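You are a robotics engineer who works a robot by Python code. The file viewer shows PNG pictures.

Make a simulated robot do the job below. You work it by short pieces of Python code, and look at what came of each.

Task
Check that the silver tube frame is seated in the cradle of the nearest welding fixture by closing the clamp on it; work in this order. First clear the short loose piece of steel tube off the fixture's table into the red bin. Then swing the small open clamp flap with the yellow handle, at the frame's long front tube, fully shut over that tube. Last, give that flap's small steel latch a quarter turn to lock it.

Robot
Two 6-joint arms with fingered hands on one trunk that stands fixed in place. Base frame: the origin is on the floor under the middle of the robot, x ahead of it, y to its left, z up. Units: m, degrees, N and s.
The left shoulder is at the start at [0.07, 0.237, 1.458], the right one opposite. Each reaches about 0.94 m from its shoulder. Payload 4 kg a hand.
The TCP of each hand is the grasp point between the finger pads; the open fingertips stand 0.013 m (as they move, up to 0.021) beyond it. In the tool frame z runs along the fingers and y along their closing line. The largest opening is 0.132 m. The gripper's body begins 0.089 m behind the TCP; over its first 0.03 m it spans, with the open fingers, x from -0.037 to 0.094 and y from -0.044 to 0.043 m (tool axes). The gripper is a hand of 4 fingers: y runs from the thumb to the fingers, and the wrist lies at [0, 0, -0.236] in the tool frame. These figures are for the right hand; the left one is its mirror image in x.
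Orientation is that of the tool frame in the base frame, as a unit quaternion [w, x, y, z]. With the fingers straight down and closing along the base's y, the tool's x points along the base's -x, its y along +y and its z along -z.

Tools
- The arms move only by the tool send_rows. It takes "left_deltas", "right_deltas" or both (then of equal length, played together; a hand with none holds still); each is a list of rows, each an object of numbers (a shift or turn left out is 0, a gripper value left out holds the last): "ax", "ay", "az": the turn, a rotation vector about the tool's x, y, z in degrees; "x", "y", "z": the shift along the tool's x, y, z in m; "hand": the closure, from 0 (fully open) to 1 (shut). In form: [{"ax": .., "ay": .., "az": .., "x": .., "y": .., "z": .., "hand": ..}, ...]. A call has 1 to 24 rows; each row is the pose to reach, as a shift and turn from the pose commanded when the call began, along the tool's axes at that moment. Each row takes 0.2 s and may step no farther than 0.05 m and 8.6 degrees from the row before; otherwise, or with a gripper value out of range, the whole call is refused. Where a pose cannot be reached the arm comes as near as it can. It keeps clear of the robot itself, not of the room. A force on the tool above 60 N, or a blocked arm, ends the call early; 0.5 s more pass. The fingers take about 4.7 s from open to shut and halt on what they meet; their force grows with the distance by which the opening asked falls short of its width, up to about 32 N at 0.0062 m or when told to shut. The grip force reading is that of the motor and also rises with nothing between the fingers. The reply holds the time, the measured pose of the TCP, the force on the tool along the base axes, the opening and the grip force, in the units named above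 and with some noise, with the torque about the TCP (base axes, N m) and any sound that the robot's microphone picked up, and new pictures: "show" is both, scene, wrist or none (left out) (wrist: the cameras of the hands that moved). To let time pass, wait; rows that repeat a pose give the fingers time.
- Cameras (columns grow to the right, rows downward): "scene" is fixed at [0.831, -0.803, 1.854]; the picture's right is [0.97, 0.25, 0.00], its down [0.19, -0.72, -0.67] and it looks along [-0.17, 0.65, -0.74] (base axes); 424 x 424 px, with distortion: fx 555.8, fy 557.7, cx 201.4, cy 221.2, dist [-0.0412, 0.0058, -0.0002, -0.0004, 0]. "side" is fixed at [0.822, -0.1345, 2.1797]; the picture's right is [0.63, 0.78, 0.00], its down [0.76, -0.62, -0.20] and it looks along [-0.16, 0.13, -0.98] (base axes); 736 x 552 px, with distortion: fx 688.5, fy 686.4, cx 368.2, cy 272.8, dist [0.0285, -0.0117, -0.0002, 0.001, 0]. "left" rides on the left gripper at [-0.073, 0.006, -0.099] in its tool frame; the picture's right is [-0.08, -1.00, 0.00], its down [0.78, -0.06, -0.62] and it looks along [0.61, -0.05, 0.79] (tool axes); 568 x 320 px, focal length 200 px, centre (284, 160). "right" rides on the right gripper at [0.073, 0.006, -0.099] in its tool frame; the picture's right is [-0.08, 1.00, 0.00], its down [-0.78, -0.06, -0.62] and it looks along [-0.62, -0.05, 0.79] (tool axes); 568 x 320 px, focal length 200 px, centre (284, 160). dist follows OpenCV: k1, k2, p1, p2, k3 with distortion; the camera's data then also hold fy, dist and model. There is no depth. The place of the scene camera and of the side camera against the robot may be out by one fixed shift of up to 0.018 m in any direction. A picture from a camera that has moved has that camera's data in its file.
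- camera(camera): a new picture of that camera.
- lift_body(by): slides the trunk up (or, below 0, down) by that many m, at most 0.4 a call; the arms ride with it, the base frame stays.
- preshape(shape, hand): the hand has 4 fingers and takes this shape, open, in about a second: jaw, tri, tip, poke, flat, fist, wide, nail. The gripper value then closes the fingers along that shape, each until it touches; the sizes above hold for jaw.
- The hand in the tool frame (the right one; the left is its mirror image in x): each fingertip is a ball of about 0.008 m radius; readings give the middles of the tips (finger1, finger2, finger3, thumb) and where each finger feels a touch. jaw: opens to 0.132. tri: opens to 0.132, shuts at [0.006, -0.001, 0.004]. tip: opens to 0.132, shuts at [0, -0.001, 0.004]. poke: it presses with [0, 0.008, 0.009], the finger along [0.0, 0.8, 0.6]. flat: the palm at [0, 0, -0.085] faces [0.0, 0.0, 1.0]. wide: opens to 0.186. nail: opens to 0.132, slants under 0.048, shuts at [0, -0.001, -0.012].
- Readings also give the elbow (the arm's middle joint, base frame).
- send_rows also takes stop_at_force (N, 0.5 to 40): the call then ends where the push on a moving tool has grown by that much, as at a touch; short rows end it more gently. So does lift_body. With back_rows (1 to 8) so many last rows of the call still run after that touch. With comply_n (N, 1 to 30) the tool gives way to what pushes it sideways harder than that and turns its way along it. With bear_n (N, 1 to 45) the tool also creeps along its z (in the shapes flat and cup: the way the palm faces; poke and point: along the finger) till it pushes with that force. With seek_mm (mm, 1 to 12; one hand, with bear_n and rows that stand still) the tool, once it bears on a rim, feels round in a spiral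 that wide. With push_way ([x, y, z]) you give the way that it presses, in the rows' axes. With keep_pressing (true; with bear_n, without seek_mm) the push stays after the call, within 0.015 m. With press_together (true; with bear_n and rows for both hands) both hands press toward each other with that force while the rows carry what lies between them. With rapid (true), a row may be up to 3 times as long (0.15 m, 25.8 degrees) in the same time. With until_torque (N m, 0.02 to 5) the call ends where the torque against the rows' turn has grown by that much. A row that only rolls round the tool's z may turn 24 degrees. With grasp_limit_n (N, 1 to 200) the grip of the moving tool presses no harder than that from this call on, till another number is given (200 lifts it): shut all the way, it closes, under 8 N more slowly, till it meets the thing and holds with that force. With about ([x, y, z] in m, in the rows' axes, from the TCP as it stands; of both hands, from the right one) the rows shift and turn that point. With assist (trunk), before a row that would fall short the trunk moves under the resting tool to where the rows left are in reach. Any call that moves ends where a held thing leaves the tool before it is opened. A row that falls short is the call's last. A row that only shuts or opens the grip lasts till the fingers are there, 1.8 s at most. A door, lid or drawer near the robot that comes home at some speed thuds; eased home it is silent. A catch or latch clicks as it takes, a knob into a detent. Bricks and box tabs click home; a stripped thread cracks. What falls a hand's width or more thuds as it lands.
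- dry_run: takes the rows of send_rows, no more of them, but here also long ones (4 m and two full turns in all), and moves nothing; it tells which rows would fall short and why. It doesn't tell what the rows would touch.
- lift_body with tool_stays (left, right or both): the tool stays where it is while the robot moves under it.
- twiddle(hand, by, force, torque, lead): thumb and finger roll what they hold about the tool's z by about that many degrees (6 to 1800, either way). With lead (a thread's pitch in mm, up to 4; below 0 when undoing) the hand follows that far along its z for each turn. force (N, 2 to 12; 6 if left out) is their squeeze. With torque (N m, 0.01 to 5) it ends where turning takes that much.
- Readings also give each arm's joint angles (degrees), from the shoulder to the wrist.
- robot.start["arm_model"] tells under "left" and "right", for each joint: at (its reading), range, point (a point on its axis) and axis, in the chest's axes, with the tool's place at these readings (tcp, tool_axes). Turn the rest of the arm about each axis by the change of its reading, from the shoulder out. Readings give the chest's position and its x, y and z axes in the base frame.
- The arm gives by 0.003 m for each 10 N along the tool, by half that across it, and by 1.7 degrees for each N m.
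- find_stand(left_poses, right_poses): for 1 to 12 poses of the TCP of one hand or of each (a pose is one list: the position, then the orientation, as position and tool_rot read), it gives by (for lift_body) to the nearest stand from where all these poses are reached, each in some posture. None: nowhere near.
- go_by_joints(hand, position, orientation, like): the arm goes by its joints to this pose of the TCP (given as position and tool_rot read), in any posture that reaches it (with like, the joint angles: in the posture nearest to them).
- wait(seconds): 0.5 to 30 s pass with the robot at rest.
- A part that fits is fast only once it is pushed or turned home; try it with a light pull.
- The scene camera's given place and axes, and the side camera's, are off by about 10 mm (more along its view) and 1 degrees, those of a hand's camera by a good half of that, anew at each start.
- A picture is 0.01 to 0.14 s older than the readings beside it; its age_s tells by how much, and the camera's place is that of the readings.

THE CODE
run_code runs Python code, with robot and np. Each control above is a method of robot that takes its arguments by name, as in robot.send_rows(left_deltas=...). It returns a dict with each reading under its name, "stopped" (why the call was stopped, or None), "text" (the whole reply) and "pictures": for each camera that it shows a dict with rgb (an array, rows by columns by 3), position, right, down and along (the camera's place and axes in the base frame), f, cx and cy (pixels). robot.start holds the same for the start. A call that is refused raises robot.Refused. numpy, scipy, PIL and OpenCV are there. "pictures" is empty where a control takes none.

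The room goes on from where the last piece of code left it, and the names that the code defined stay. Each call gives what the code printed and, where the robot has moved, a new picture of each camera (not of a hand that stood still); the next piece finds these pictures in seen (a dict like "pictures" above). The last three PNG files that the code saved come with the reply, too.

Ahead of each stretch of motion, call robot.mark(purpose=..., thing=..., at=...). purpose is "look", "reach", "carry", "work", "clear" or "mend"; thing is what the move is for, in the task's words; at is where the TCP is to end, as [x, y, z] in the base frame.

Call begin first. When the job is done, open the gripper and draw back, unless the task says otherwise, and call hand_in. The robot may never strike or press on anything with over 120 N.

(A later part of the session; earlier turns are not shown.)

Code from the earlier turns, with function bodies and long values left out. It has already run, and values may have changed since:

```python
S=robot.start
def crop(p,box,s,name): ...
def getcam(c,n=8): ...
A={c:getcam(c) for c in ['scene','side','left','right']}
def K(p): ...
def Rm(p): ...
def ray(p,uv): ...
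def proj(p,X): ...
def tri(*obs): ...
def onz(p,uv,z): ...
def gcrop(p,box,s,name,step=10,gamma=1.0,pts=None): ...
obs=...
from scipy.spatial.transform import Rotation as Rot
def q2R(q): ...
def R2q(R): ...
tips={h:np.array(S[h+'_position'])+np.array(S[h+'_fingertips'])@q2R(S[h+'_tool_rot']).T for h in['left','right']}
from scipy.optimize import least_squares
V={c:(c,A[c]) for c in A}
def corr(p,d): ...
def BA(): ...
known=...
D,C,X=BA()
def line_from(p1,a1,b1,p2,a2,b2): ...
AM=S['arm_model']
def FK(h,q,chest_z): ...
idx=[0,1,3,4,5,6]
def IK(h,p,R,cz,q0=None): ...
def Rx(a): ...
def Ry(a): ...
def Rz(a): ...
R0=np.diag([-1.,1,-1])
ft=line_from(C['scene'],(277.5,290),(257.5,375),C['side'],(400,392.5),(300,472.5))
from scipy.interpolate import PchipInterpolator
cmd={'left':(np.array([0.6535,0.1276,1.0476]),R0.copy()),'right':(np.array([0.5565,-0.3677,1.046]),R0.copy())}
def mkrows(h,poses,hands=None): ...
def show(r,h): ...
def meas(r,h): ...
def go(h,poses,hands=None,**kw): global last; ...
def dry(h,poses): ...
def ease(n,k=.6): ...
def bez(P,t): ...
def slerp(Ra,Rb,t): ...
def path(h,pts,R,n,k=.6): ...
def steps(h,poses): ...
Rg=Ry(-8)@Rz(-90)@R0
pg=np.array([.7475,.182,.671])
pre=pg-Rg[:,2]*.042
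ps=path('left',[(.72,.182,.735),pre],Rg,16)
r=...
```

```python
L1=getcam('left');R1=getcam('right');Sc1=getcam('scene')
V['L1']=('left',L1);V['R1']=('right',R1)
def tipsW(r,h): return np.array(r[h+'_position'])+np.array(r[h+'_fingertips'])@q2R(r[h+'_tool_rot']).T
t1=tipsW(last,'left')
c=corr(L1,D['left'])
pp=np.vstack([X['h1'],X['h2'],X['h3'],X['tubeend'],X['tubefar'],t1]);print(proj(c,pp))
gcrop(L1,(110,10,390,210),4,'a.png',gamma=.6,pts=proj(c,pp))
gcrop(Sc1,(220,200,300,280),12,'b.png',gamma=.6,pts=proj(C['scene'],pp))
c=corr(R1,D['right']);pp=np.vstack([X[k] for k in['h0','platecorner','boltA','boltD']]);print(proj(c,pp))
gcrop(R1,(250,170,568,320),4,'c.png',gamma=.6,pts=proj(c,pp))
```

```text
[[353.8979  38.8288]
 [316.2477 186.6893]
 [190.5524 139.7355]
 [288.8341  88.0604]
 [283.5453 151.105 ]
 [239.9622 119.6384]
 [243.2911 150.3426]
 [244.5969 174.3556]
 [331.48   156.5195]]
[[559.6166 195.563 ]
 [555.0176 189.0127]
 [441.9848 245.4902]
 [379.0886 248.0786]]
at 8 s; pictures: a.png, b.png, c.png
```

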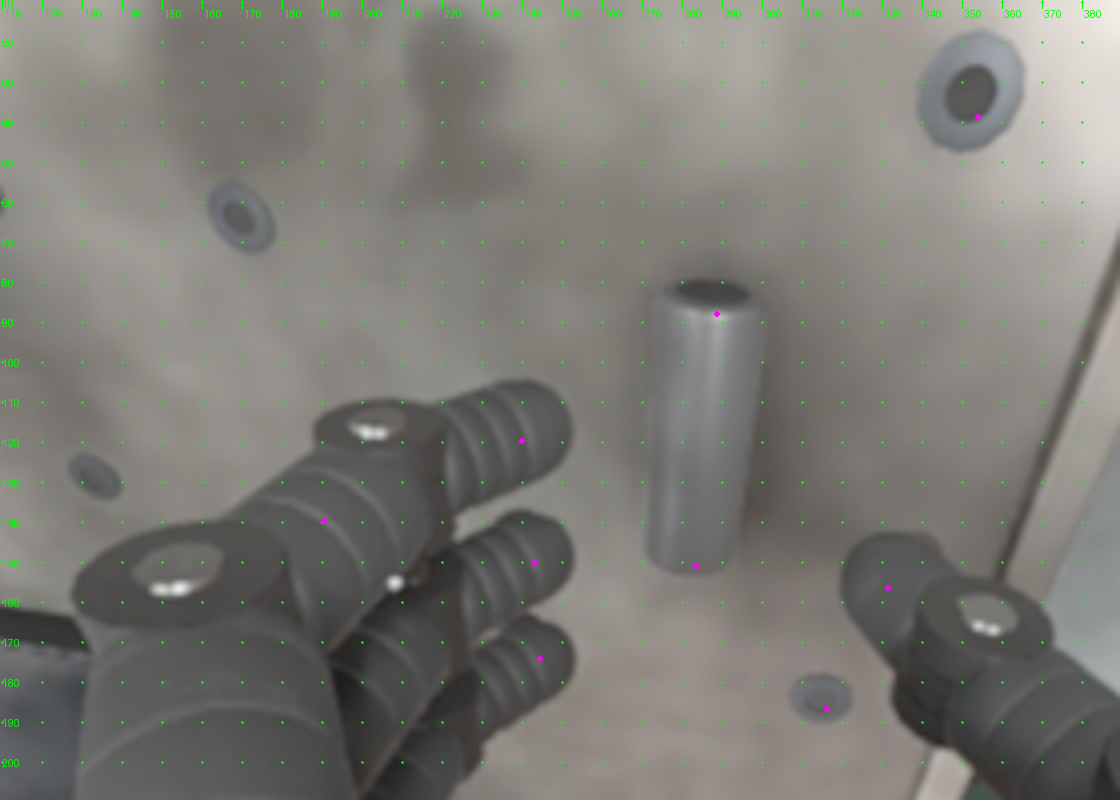

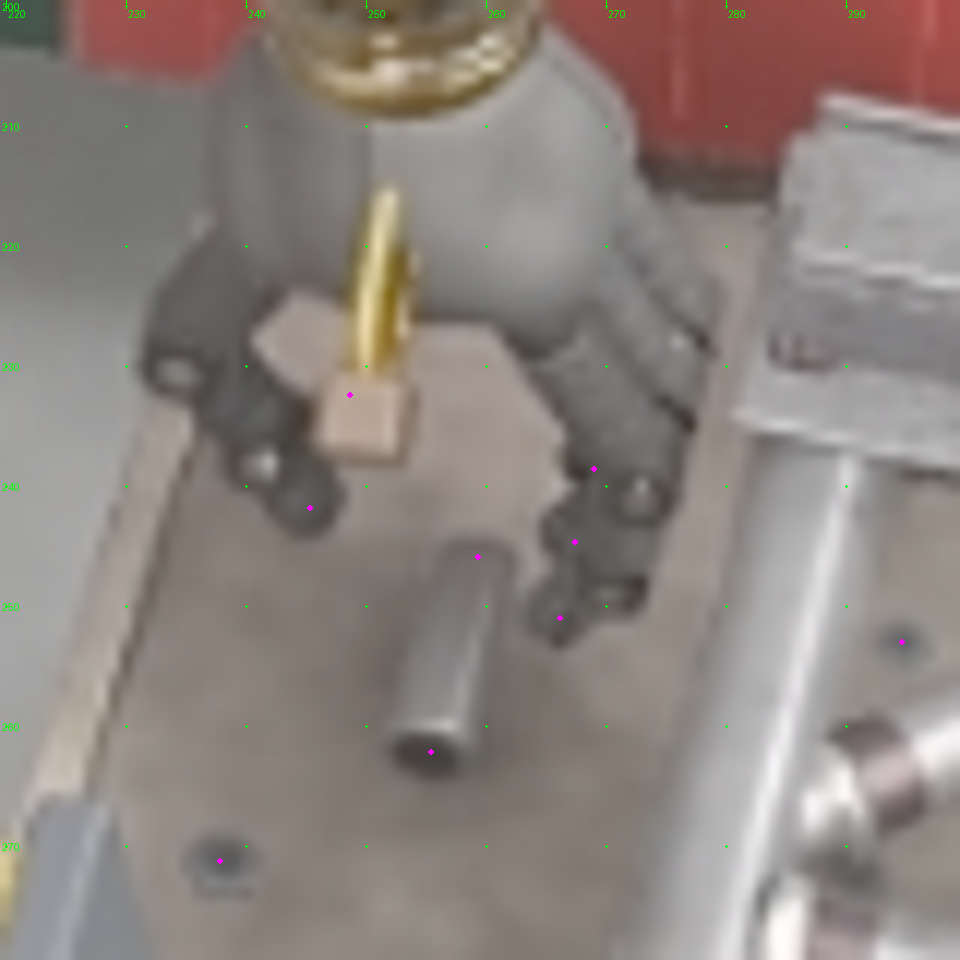

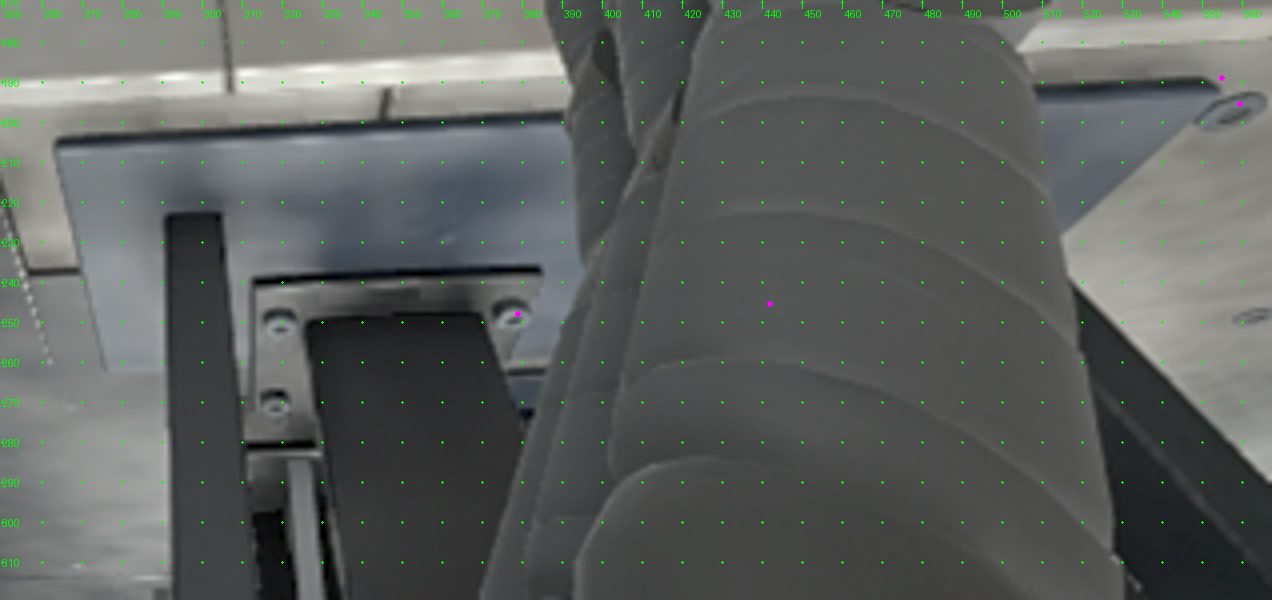

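```python
obs['h1']['L1']=(352.1,32.8);obs['h2']['L1']=(314.6,184);obs['tubeend']['L1']=(287,82.8);obs['tubefar']['L1']=(282.7,147.5)
obs['h0']['R1']=(557.3,197.2);obs['platecorner']['R1']=(554.5,191.8);obs['boltD']['R1']=(377.7,249.3)
known+=[('L1',t1[0],(238.5,117.5)),('L1',t1[1],(241,148.7)),('L1',t1[2],(243,174)),('L1',t1[3],(331.8,154.5)),('scene',t1[3],(244.9,241.2)),('scene',t1[0],(266,250.4))]
D,C,X=BA()
```

```text
scene [ 0.0035 -0.0093 -0.0005] [-0.1708 -0.4226  0.7407]
side [ 0.01   -0.008   0.0109] [0.2704 0.4966 0.4579]
left [-0.0028  0.0013 -0.0104] [ 0.0265 -0.4552 -0.2637]
right [-0.0023  0.0017  0.0016] [ 0.5068  0.3107 -0.032 ]
h1 [0.7093 0.1136 0.6537] [0.0007 0.0007 0.0017] [0.3 0.5 0.2 0.3 0. ]
h2 [0.7093 0.2585 0.6534] [0.0008 0.0013 0.0018] [0.3 0.1 0.2 0.2]
h0 [ 0.71   -0.0313  0.6539] [0.0009 0.0011 0.0013] [0.3 0.2 0.1]
platecorner [ 0.6918 -0.0535  0.6597] [0.0009 0.001  0.0013] [0.1 0.  0. ]
h3 [0.8487 0.2186 0.6535] [0.0012 0.0015 0.0018] [0.1 0.1]
bolt1 [0.8593 0.2981 0.6761] [0.0013 0.0019 0.0026] [0.1 0.2]
boltA [ 0.7898 -0.1557  0.6735] [0.0012 0.0011 0.0019] [0.2 0.1 0.1]
boltB [ 0.8601 -0.1549  0.6736] [0.0013 0.0012 0.0019] [0.1 0.1]
boltC [ 0.8601 -0.0674  0.6735] [0.0012 0.0013 0.0019] [0.2 0.1]
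boltD [ 0.7905 -0.2477  0.6735] [0.0013 0.001  0.0016] [0.1 0.1 0.1]
bolt2 [0.8583 0.3978 0.6761] [0.0013 0.0022 0.0028] [0.2 0.1]
bolt3 [0.8582 0.498  0.6758] [0.0015 0.0025 0.0028] [0.5 0.2]
tubeend [0.7496 0.1485 0.6642] [0.0008 0.0011 0.0025] [0.6 0.4 0.2 0.1]
bin_fr [0.8367 0.3449 0.7945] [0.0012 0.0023 0.0033] [0.2 0.1]
bin_fl [0.8366 0.4909 0.7942] [0.0014 0.0027 0.0033] [0.2 0.1]
bin_nl [0.6061 0.4874 0.7776] [0.0014 0.0029 0.0036] [0.2 0.2 0.1]
bin_nr [0.6069 0.3472 0.7733] [0.0013 0.0023 0.0038] [0.1 0.3 0.2]
bin_nrb [0.6218 0.3475 0.6539] [0.0015 0.0026 0.0047] [0.8 0.3 0.4]
flap_tr_in [ 0.724  -0.3483  0.9892] [0.0011 0.0009 0.0014] [0.4 0.1 0.4]
flap_tr_out [ 0.7135 -0.3488  0.9857] [0.001  0.0009 0.0014] [0.2 0.3 0.2]
flap_tl_in [ 0.7224 -0.1321  0.9891] [0.0011 0.0012 0.0018] [0.4 0.3]
flap_tl_out [ 0.7117 -0.132   0.9861] [0.0011 0.0012 0.0018] [0.5 0.4]
latch_nr [ 0.7397 -0.3803  0.9177] [0.0011 0.001  0.0016] [0.2 0.  0.2]
latch_nl [ 0.7394 -0.3618  0.9181] [0.0011 0.001  0.0016] [0.  0.3 0.3]
latch_fr [ 0.7954 -0.3796  0.9182] [0.0012 0.001  0.0017] [0.2 0.3 0.3]
latch_fl [ 0.7953 -0.3616  0.9183] [0.0012 0.001  0.0016] [0.1 0.2 0.3]
rib_n [ 0.7466 -0.3707  0.9415] [0.0011 0.001  0.0016] [0.2 0.3 0.4]
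rib_f [ 0.7933 -0.3706  0.9423] [0.0012 0.001  0.0016] [0.4 0.5 0. ]
tubefar [0.7486 0.2081 0.6638] [0.0008 0.0018 0.0027] [0.8 0.4 0.7 0.2]
hinge_l [ 0.7495 -0.1316  0.8957] [0.0009 0.0012 0.0026] [0.2 0.2]
chan_nr [0.806  0.0764 0.8791] [0.001  0.0016 0.0029] [0.2 0.1]
chan_nl [0.8071 0.1493 0.8972] [0.0013 0.002  0.0032] [0.8 0.4]
pad_r [ 0.7412 -0.2282  0.9815] [0.0011 0.0012 0.0025] [0.5 0.4]
pad_l [ 0.7393 -0.1918  0.9794] [0.0009 0.0011 0.0024] [0. 0.]
hand_r [ 0.6918 -0.2622  0.8832] [0.0011 0.0012 0.002 ] [0.2 1.7 1.1]
hand_l [ 0.6902 -0.1458  0.8876] [0.0009 0.0014 0.0018] [0.8 1.6 0.2]
foot_r [ 0.7033 -0.2816  0.9673] [0.001  0.001  0.0014] [0.4 0.4 1. ]
post_l [ 0.7626 -0.1234  0.9025] [0.001  0.0012 0.0026] [0.2 0.2]
[array([ 0. , -1.8]), array([ 0.1, -0.4]), array([-0.1, -0.7]), array([ 0.2, -0.5]), array([-0.5,  0. ]), array([-0.8,  0.1]), array([-0.7,  0.2]), array([0.8, 0.1]), array([-1.1,  1.5]), array([0.3, 0.3]), array([-1. , -0.2]), array([6.4, 0.2]), array([-0.1,  0.5]), array([-0.8, -1.7]), array([-0.6, -2. ]), array([-3.9, -1.2]), array([0.8, 1. ]), array([1.6, 0.6]), array([ 0.9, -0.5]), array([-1.3,  0.7]), array([ 0.4, -0. ]), array([0.1, 0. ])]
at 8 s; pictures: none, as the robot has not moved
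```

```python
pg=np.array([.7487,.1785,.6722])
robot.mark(purpose='reach',thing='short loose piece of steel tube',at=pg.tolist())
ps=path('left',[pg],Rg,5)
r=go('left',ps+[ps[-1]],[.66,.66,.66,.68,.72,1.0],grasp_limit_n=12)
```

```text
time_s: 11.1
left_position: [0.7483, 0.177, 0.671]
left_tool_rot: [0.049, 0.704, 0.707, 0.048]
left_contact_force: [-0.8, 0.0, -0.6]
left_torque: [0.02, -0.02, -0.02]
left_grip_width: 0.0169
left_grip_force: 11.5
left_shape: jaw
left_fingertips: [[-0.0228, 0.0139, 0.0045], [0.0002, 0.0139, 0.0052], [0.0227, 0.0145, 0.0047], [-0.0009, -0.0184, 0.003]]
left_touch: [[-0.0232, 0.0076, 0.0058], [0.0004, 0.0076, 0.006], [0.0228, 0.0084, 0.0049], [-0.0003, -0.0116, 0.0056]]
left_joint angles: [54.3, -5.1, 0.0, 32.5, -3.5, -79.1, 4.6]
left_elbow: [0.3788, 0.2028, 0.9544]
left joints allow a turn about the tool's z of: [170.0, -160.0]
trunk travel left (down, up): [-0.62, 0.32]
chest position: [0.0002, -0.0013, 1.137]
stopped None err [-0.0004 -0.0015 -0.0012] [-0.0978  0.1347  0.2368]
at 11 s; pictures: scene, left, side
```

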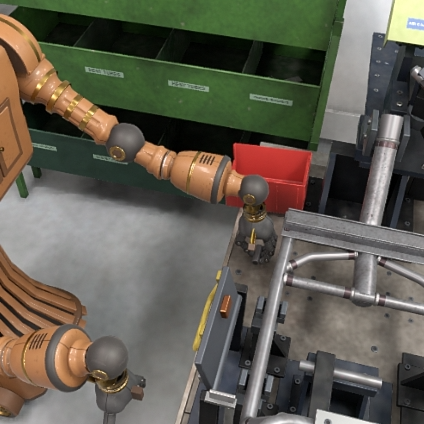

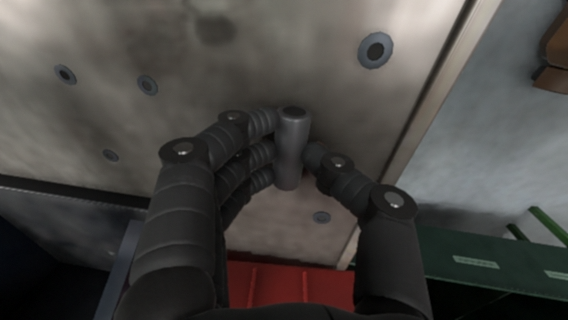

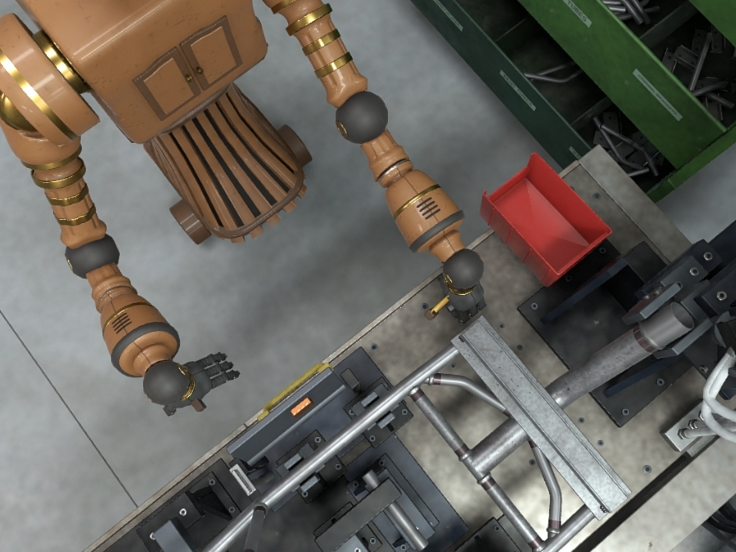

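```python
from scipy.interpolate import CubicSpline
def spl(ts,vals,n,k=.5):
    f=PchipInterpolator(ts,np.array(vals,float),axis=0);return f(ease(n,k))
w=spl([0,.2,.45,.72,1],[[*pg,8,-90],[.735,.183,.755,13,-82],[.712,.235,.83,17,-50],[.70,.335,.845,16,-15],[.70,.418,.825,13,0]],18)
ps=[(v[:3],Ry(-v[3])@Rz(v[4])@R0) for v in w]
q=last['left_joint angles']
for p,R in ps:
    q,e=IK('left',p,R,1.137,q);print(p,q.round(0),round(e,1))
steps('left',ps);dry('left',ps)
print(IK('left',np.array([.70,.418,.678]),Ry(-3)@R0,1.137))
```

```text
[0.7468 0.1786 0.687 ] [ 52.  -5.   0.  40.  -4. -83.   4.] 0.0
[0.7442 0.1792 0.7049] [ 49.  -5.   0.  47.  -4. -87.   5.] 0.0
[0.7409 0.1803 0.7248] [ 48.  -6.   0.  53.  -4. -90.   7.] 0.0
[0.737  0.182  0.7457] [ 46.  -6.   0.  59.  -5. -93.   9.] 0.0
[0.7322 0.1855 0.767 ] [ 45.  -6.   0.  65.  -5. -96.  13.] 0.0
[0.7259 0.1956 0.7904] [  44.   -5.    0.   70.   -4. -100.   19.] 0.0
[0.7192 0.2113 0.8123] [  44.   -3.    0.   75.   -3. -103.   28.] 0.0
[0.7133 0.2298 0.8277] [  43.   -1.    0.   79.   -1. -105.   38.] 0.0
[0.7089 0.2503 0.8345] [  43.    2.    0.   80.    2. -107.   47.] 0.0
[0.7048 0.2765 0.8397] [  43.    5.    0.   81.    5. -108.   56.] 0.0
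[0.7016 0.3042 0.8433] [  43.    9.    0.   81.    8. -108.   65.] 0.0
[0.7001 0.3295 0.8449] [  44.   12.    0.   80.   11. -108.   72.] 0.0
[0.7    0.3502 0.8444] [  44.   14.    0.   79.   13. -108.   76.] 0.0
[0.7    0.3687 0.842 ] [  45.   16.    0.   77.   15. -107.   79.] 0.0
[0.7    0.3848 0.8382] [  45.   18.    0.   75.   16. -106.   81.] 0.0
[0.7    0.3984 0.8338] [  46.   19.    0.   73.   17. -105.   82.] 0.0
[0.7    0.4095 0.8292] [  46.   20.    0.   71.   18. -105.   83.] 0.0
[0.7   0.418 0.825] [  46.   21.    0.   70.   18. -104.   83.] 0.0
max step 0.028176212279225687 10.15129996295491
every row is in reach
left fingertips at the last pose, as now bent (base frame): [[0.724, 0.432, 0.825], [0.701, 0.432, 0.82], [0.679, 0.432, 0.815], [0.701, 0.4, 0.822]]
(array([ 50.6845,  16.3035,   0.    ,  38.3473,  10.8961, -87.2728,  77.2759]), np.float64(4.169287866481012e-13))
at 11 s; pictures: scene, side
```

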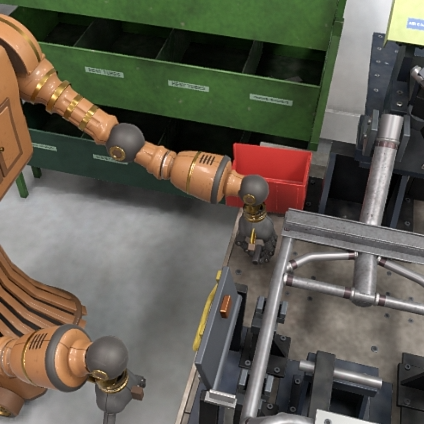

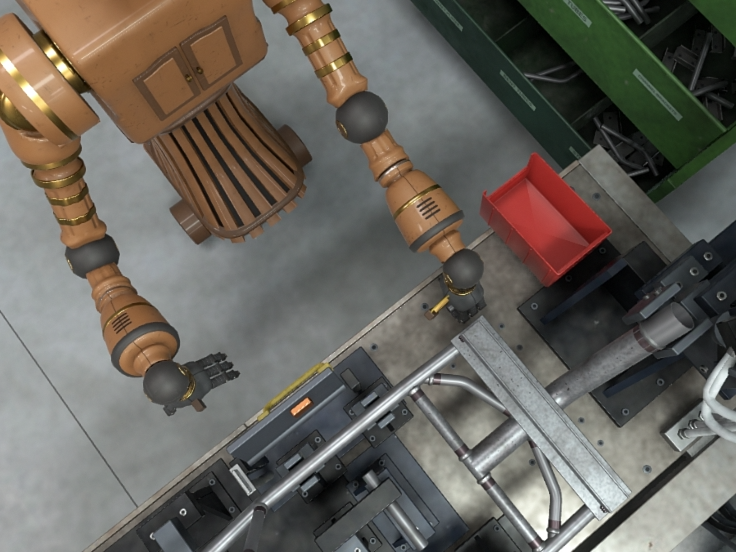

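```python
w=spl([0,.2,.45,.72,1],[[*pg,8,-90],[.735,.183,.755,13,-79],[.712,.235,.83,17,-50],[.70,.335,.845,16,-19],[.70,.419,.825,13,0]],20)
ps=[(v[:3],Ry(-v[3])@Rz(v[4])@R0) for v in w];steps('left',ps)
robot.mark(purpose='carry',thing='short loose piece of steel tube into the red bin',at=[.70,.419,.677])
r=go('left',ps)
```

```text
max step 0.02544448089564666 7.805688115407412
time_s: 15.6
left_position: [0.7025, 0.4173, 0.8229]
left_tool_rot: [0.113, -0.001, 0.994, 0.001]
left_contact_force: [0.3, 0.2, -0.7]
left_torque: [0.02, 0.04, -0.02]
left_grip_width: 0.0169
left_grip_force: 12.5
left_shape: jaw
left_fingertips: [[-0.0228, 0.0139, 0.0045], [0.0002, 0.0139, 0.0052], [0.0227, 0.0145, 0.0047], [-0.0009, -0.0184, 0.003]]
left_touch: [[-0.0239, 0.0078, 0.0064], [-0.0001, 0.0077, 0.0061], [0.0232, 0.0072, 0.0056], [-0.0001, -0.0113, 0.0047]]
left_joint angles: [46.2, 20.8, 0.0, 69.2, 17.7, -103.6, 82.6]
left_elbow: [0.3322, 0.3638, 0.9294]
left joints allow a turn about the tool's z of: [250.0, -90.0]
trunk travel left (down, up): [-0.62, 0.32]
chest position: [0.0003, -0.0011, 1.137]
stopped None err [ 0.0025 -0.0017 -0.0021] [0.1008 0.0287 0.1268]
at 16 s; pictures: scene, left, side
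```

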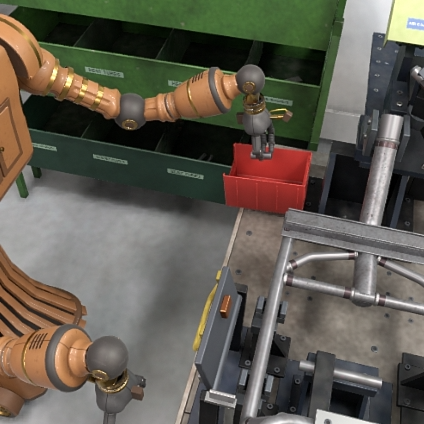

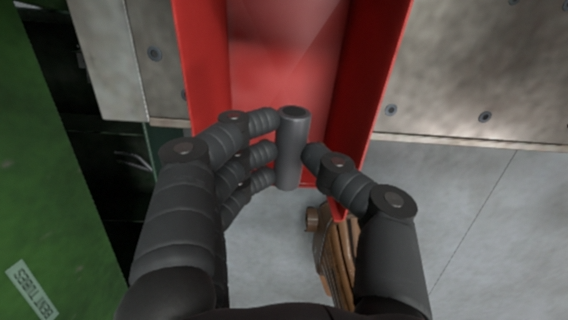

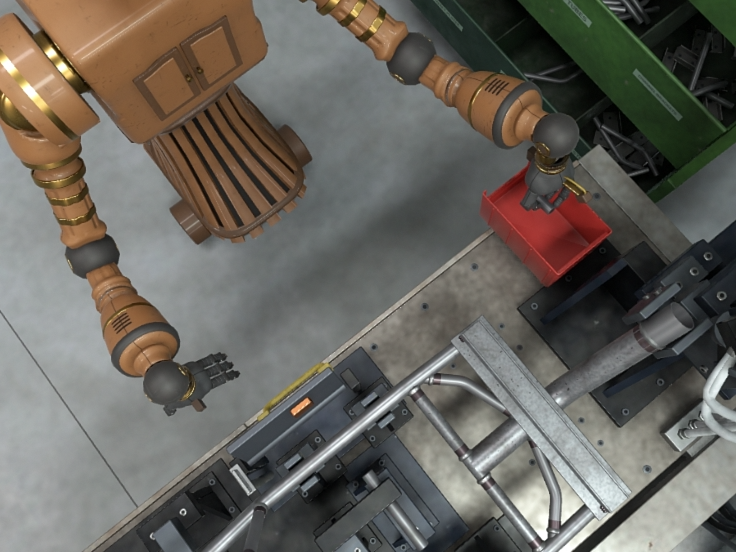

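```python
pb=np.array([.703,.4195,.680])
robot.mark(purpose='carry',thing='short loose piece of steel tube into the red bin',at=pb.tolist())
ps=path('left',[pb],Ry(-3)@R0,10,k=.9);steps('left',ps)
r=go('left',ps)
```

```text
max step 0.020768567083937324 1.4319999999999995
time_s: 18.0
left_position: [0.7035, 0.4204, 0.6823]
left_tool_rot: [0.029, 0.001, 1.0, 0.0]
left_contact_force: [-1.7, -0.7, 4.8]
left_torque: [-0.02, -0.03, 0.0]
left_grip_width: 0.0172
left_grip_force: 11.8
left_shape: jaw
left_fingertips: [[-0.0228, 0.0139, 0.0045], [0.0002, 0.0139, 0.0052], [0.0227, 0.0145, 0.0047], [-0.0009, -0.0184, 0.003]]
left_touch: [[-0.0229, 0.0081, 0.0059], [0.0, 0.0077, 0.0059], [0.0228, 0.0082, 0.0059], [-0.0006, -0.0113, 0.0046]]
left_joint angles: [51.8, 16.5, 0.0, 36.7, 10.9, -86.5, 76.8]
left_elbow: [0.3592, 0.3379, 0.9479]
left joints allow a turn about the tool's z of: [240.0, -90.0]
trunk travel left (down, up): [-0.62, 0.32]
chest position: [-0.0015, -0.0008, 1.138]
stopped None err [0.0005 0.0009 0.0023] [ 0.003  -0.3222 -0.1145]
at 18 s; pictures: scene, left, side
```

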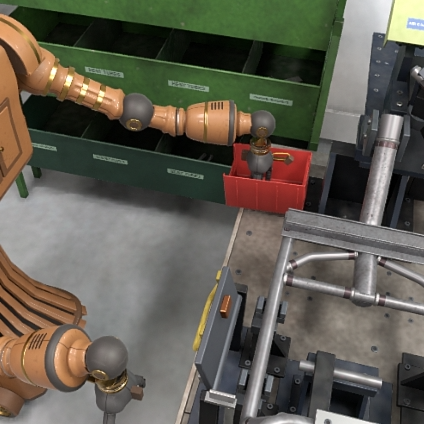

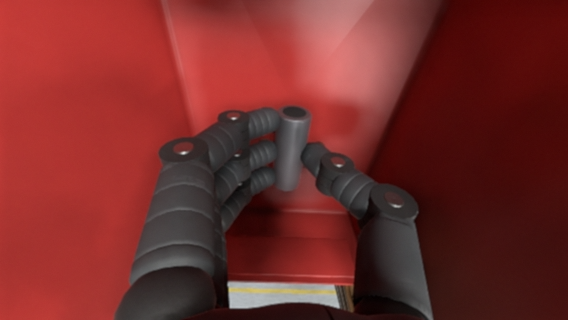

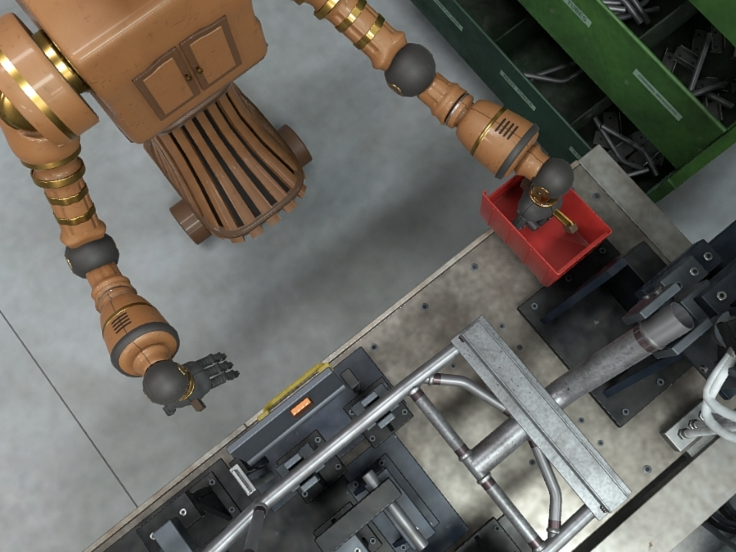

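```python
pl=np.array([.60,.415,.835])
robot.mark(purpose='clear',thing='short loose piece of steel tube in the red bin',at=pl.tolist())
p0,Rc=cmd['left']
hold=[(p0+[0,0,.001*i],Rc) for i in(1,2,3)]
ps=hold+[(bez([hold[-1][0],(.70,.4195,.81),pl],t),slerp(Rc,Ry(-22)@R0,t)) for t in ease(11,.8)]
print(IK('left',pl,Ry(-22)@R0,1.137));steps('left',ps)
r=go('left',ps,.74)
```

```text
(array([  23.7559,   35.0296,    0.    ,  103.2596,   36.0017, -102.5894,   97.759 ]), np.float64(7.288653424329393e-12))
max step 0.02396166788381134 2.4124718256949653
time_s: 21.2
left_position: [0.6003, 0.415, 0.8332]
left_tool_rot: [0.189, 0.002, 0.982, 0.0]
left_contact_force: [-0.5, 0.3, 0.4]
left_torque: [-0.02, -0.02, 0.01]
left_grip_width: 0.0355
left_grip_force: 0.0
left_shape: jaw
left_fingertips: [[-0.0227, 0.0246, 0.0054], [0.0006, 0.0253, 0.0046], [0.0239, 0.0249, 0.0052], [-0.0003, -0.0266, 0.0027]]
left_joint angles: [23.5, 35.3, 0.0, 103.2, 36.3, -102.4, 97.6]
left_elbow: [0.2157, 0.4437, 0.8813]
left joints allow a turn about the tool's z of: [270.0, -70.0]
trunk travel left (down, up): [-0.62, 0.32]
chest position: [0.0003, -0.0013, 1.1379]
stopped None err [ 0.0003  0.     -0.0018] [ 0.0437  0.2116 -0.225 ]
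at 21 s; pictures: scene, left, side
```

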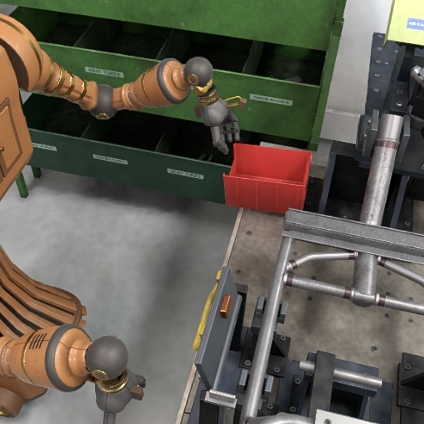

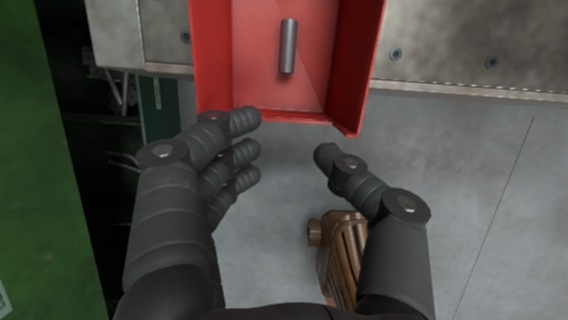

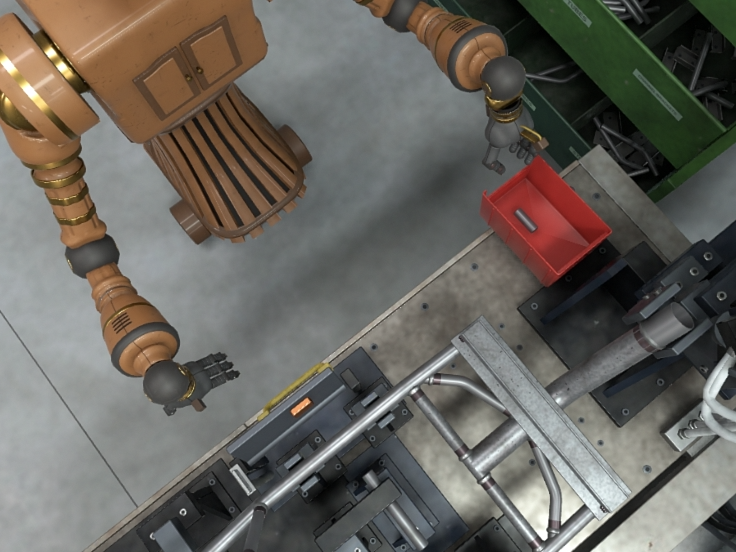

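```python
def Rp(p): return Ry(-(90-p))@Rz(-90)@R0
H=np.array([.749,-.205,.895]);B=np.array([.691,-.205,.885])
for cz in [1.25,1.29]:
  for p0_ in [10,20,25]:
    q=[10,0,0,80,0,-20,0]
    print(cz,p0_,'pre',IK('right',B-Rp(p0_)[:,2]*.055,Rp(p0_),cz,q))
    for a in [0,54,107]:
        p=p0_+(75-p0_)*a/107;b=H+Ry(a)@(B-H)
        q,e=IK('right',b-Rp(p)[:,2]*.004,Rp(p),cz,q);print('   ',a,b,q.round(0),round(e,1))
  PV=np.array([.786,-.3706,.934])
  Rl=Rx(11)@Ry(-9.5)@R0
  for a in [0,45,90]:
    R=Rz(-a)@Rl;p=PV+Rz(-a)@np.array([-.02,0,0])-R[:,2]*.0045
    print('latch',a,R[:,2],IK('right',p,R,cz))
```

```text
1.25 10 pre (array([ -5.9371,  -6.5126,   0.    , 108.3904,  -1.2121, -22.4421,  -5.3648]), np.float64(2.976803834861455e-13))
    0 [ 0.691 -0.205  0.885] [  2.  -5.   0.  99.  -3. -21.  -2.] 0.0
    54 [ 0.7068 -0.205   0.936 ] [ 22.  -6.   0. 103.  -5. -77.  -1.] 0.0
    107 [ 0.7564 -0.205   0.9534] [  53.   -3.    0.   63.   -3. -102.    2.] 0.0
1.25 20 pre (array([ -2.2737,  -7.1974,   0.    , 112.9951,  -3.357 , -40.6496,  -4.3   ]), np.float64(1.92165790000736e-13))
    0 [ 0.691 -0.205  0.885] [  5.  -6.   0. 102.  -4. -37.  -2.] 0.0
    54 [ 0.7068 -0.205   0.936 ] [ 25.  -6.   0. 100.  -5. -83.  -1.] 0.0
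    107 [ 0.7564 -0.205   0.9534] [  53.   -3.    0.   63.   -3. -102.    2.] 0.0
1.25 25 pre (array([  0.4094,  -7.3984,   0.    , 114.2041,  -4.1645, -49.5138,  -3.9725]), np.float64(1.80505936576615e-13))
    0 [ 0.691 -0.205  0.885] [  7.  -6.   0. 103.  -4. -45.  -2.] 0.0
    54 [ 0.7068 -0.205   0.936 ] [ 27.  -5.   0.  99.  -5. -86.  -1.] 0.0
    107 [ 0.7564 -0.205   0.9534] [  53.   -3.    0.   63.   -3. -102.    2.] 0.0
latch 0 [ 0.165   0.1882 -0.9682] (array([  64.8396,   15.8891,    0.    ,   35.4232,   19.602 ,  -93.9982, -100.5354]), np.float64(3.915824036368676e-13))
latch 45 [ 0.2498  0.0164 -0.9682] (array([ 57.367 ,  11.9244,   0.    ,  50.7719,   9.6683, -94.3796, -51.4205]), np.float64(1.9249662020115213e-12))
latch 90 [ 0.1882 -0.165  -0.9682] (array([ 63.6533,   6.6179,   0.    ,  39.2473,  -5.4452, -91.2174,  -5.3968]), np.float64(2.7315880755993626e-13))
1.29 10 pre (array([ -6.3677,  -5.7553,   0.    , 102.1465,  -1.348 , -15.7751,  -4.4351]), np.float64(3.018934836102627e-12))
    0 [ 0.691 -0.205  0.885] [  2.  -5.   0.  92.  -4. -14.  -1.] 0.0
    54 [ 0.7068 -0.205   0.936 ] [ 19.  -5.   0. 100.  -5. -71.  -1.] 0.0
    107 [ 0.7564 -0.205   0.9534] [ 51.  -3.   0.  61.  -3. -97.   2.] 0.0
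1.29 20 pre (array([ -3.6307,  -6.4079,   0.    , 107.6043,  -3.2306, -33.9295,  -3.4578]), np.float64(1.8953574417102434e-13))
    0 [ 0.691 -0.205  0.885] [  4.  -5.   0.  97.  -4. -30.  -1.] 0.0
    54 [ 0.7068 -0.205   0.936 ] [ 22.  -5.   0.  98.  -5. -77.  -1.] 0.0
    107 [ 0.7564 -0.205   0.9534] [ 51.  -3.   0.  61.  -3. -97.   2.] 0.0
1.29 25 pre (array([ -1.3834,  -6.6295,   0.    , 109.2332,  -3.9028, -42.786 ,  -3.2017]), np.float64(2.2445268131920797e-13))
    0 [ 0.691 -0.205  0.885] [  5.  -5.   0.  98.  -4. -38.  -1.] 0.0
    54 [ 0.7068 -0.205   0.936 ] [ 24.  -5.   0.  96.  -5. -80.  -1.] 0.0
    107 [ 0.7564 -0.205   0.9534] [ 51.  -3.   0.  61.  -3. -97.   2.] 0.0
latch 0 [ 0.165   0.1882 -0.9682] (array([  63.9608,   15.5522,    0.    ,   30.4585,   19.5861,  -88.3853, -102.0948]), np.float64(2.88922018084437e-13))
latch 45 [ 0.2498  0.0164 -0.9682] (array([ 55.411 ,  11.6736,   0.    ,  47.7281,   9.727 , -89.4134, -51.7953]), np.float64(1.1147746241746834e-11))
latch 90 [ 0.1882 -0.165  -0.9682] (array([ 62.3985,   6.4818,   0.    ,  35.0116,  -5.4319, -85.7782,  -4.6827]), np.float64(3.2087883010305357e-12))
at 21 s; pictures: none, as the robot has not moved
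```

```python
robot.mark(purpose='reach',thing='yellow handle of the clamp flap',at=(B-Rp(18)[:,2]*.004).tolist())
r=robot.lift_body(by=0.13);print(r['stopped'],r['right_position'],r['left_position'])
for h in cmd: cmd[h]=(cmd[h][0]+[0,0,.13],cmd[h][1])
R2=getcam('right');V['R2']=('right',R2)
ps=path('right',[(.59,-.215,.91),B-Rp(18)[:,2]*.055],Rp(18),18,k=.5);steps('right',ps);dry('right',ps)
q=r['right_joint angles'];es=[]
for p,R in ps:
    q,e=IK('right',p,R,1.267,q);es.append(e)
print(max(es))
if max(es)<3: r=go('right',ps,.68)
```

```text
None [0.5561, -0.3683, 0.8558] [0.6004, 0.416, 0.9635]
max step 0.015976813687387525 7.634699576402514
every row is in reach
right fingertips at the last pose, as now bent (base frame): [[0.665, -0.182, 0.972], [0.665, -0.205, 0.972], [0.665, -0.228, 0.972], [0.619, -0.205, 0.83]]
2.4694900912882795e-11
time_s: 27.2
right_position: [0.6387, -0.2034, 0.9018]
right_tool_rot: [0.416, 0.571, 0.571, 0.417]
right_contact_force: [0.2, 0.8, 0.4]
right_torque: [-0.01, 0.01, -0.03]
right_grip_width: 0.0415
right_grip_force: 0.1
right_shape: jaw
right_fingertips: [[0.0233, 0.0297, 0.0054], [-0.0003, 0.0297, 0.0054], [-0.0232, 0.0286, 0.005], [-0.0005, -0.0304, 0.003]]
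right_joint angles: [-4.0, -6.7, 0.0, 110.1, -2.7, -33.8, -4.0]
right_elbow: [0.0752, -0.1912, 0.9106]
right joints allow a turn about the tool's z of: [170.0, -160.0]
trunk travel left (down, up): [-0.75, 0.19]
chest position: [0.0012, -0.0005, 1.2661]
stopped None err [ 0.      0.0016 -0.0002] [ 0.0656 -0.2157  0.0477]
at 27 s; pictures: scene, right, left, side
```

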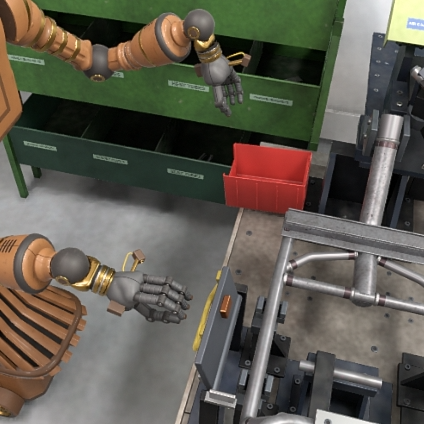

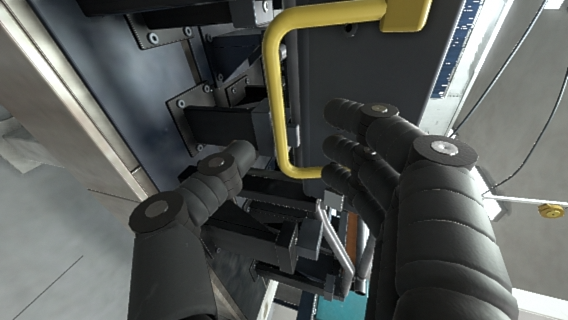

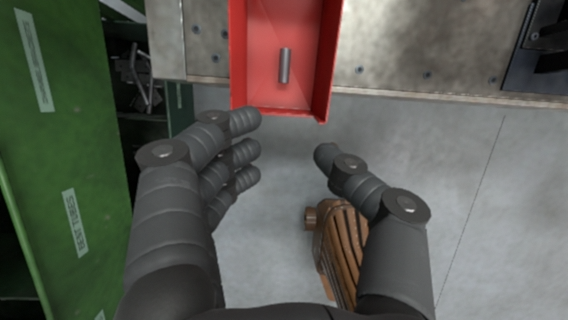

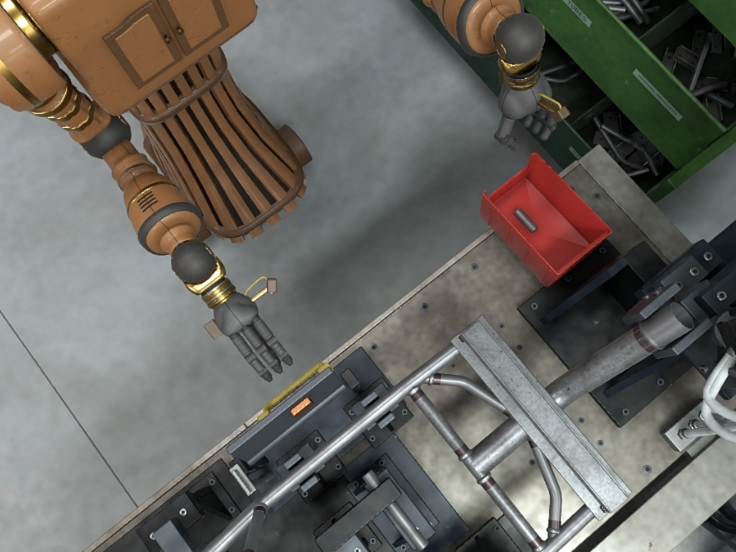

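```python
R3=getcam('right');V['R3']=('right',R3);Sd3=getcam('side');Sc3=getcam('scene')
t3=tipsW(last,'right')
c=corr(R3,D['right'])
pp=np.vstack([t3]+[[B[0],y,B[2]] for y in(-.16,-.205,-.25)]+[[H[0],y,H[2]] for y in(-.135,-.2,-.27,-.345)]+[X[k] for k in['boltA','boltD','latch_nr','latch_nl','latch_fl','rib_n']])
print(proj(c,pp))
gcrop(R3,(140,0,440,270),4,'a.png',gamma=.55,pts=proj(c,pp))
gcrop(Sd3,(240,335,360,425),9,'b.png',gamma=.7,pts=proj(C['side'],pp))
gcrop(Sc3,(150,260,260,370),9,'c.png',gamma=.7,pts=proj(C['scene'],pp))
```

```text
[[339.3506 103.5813]
 [335.9951 139.7978]
 [331.9231 168.0785]
 [240.315  148.6765]
 [282.9076  50.2393]
 [287.6896 111.1077]
 [291.0906 154.3966]
 [314.3065  -0.0275]
 [313.6934  82.1571]
 [313.2588 140.4136]
 [312.9368 183.5743]
 [156.9784  36.0448]
 [184.2469 101.5554]
 [326.4902 206.9751]
 [327.3409 199.0628]
 [332.5641 173.3751]
 [343.94   202.3453]]
at 27 s; pictures: a.png, b.png, c.png
```

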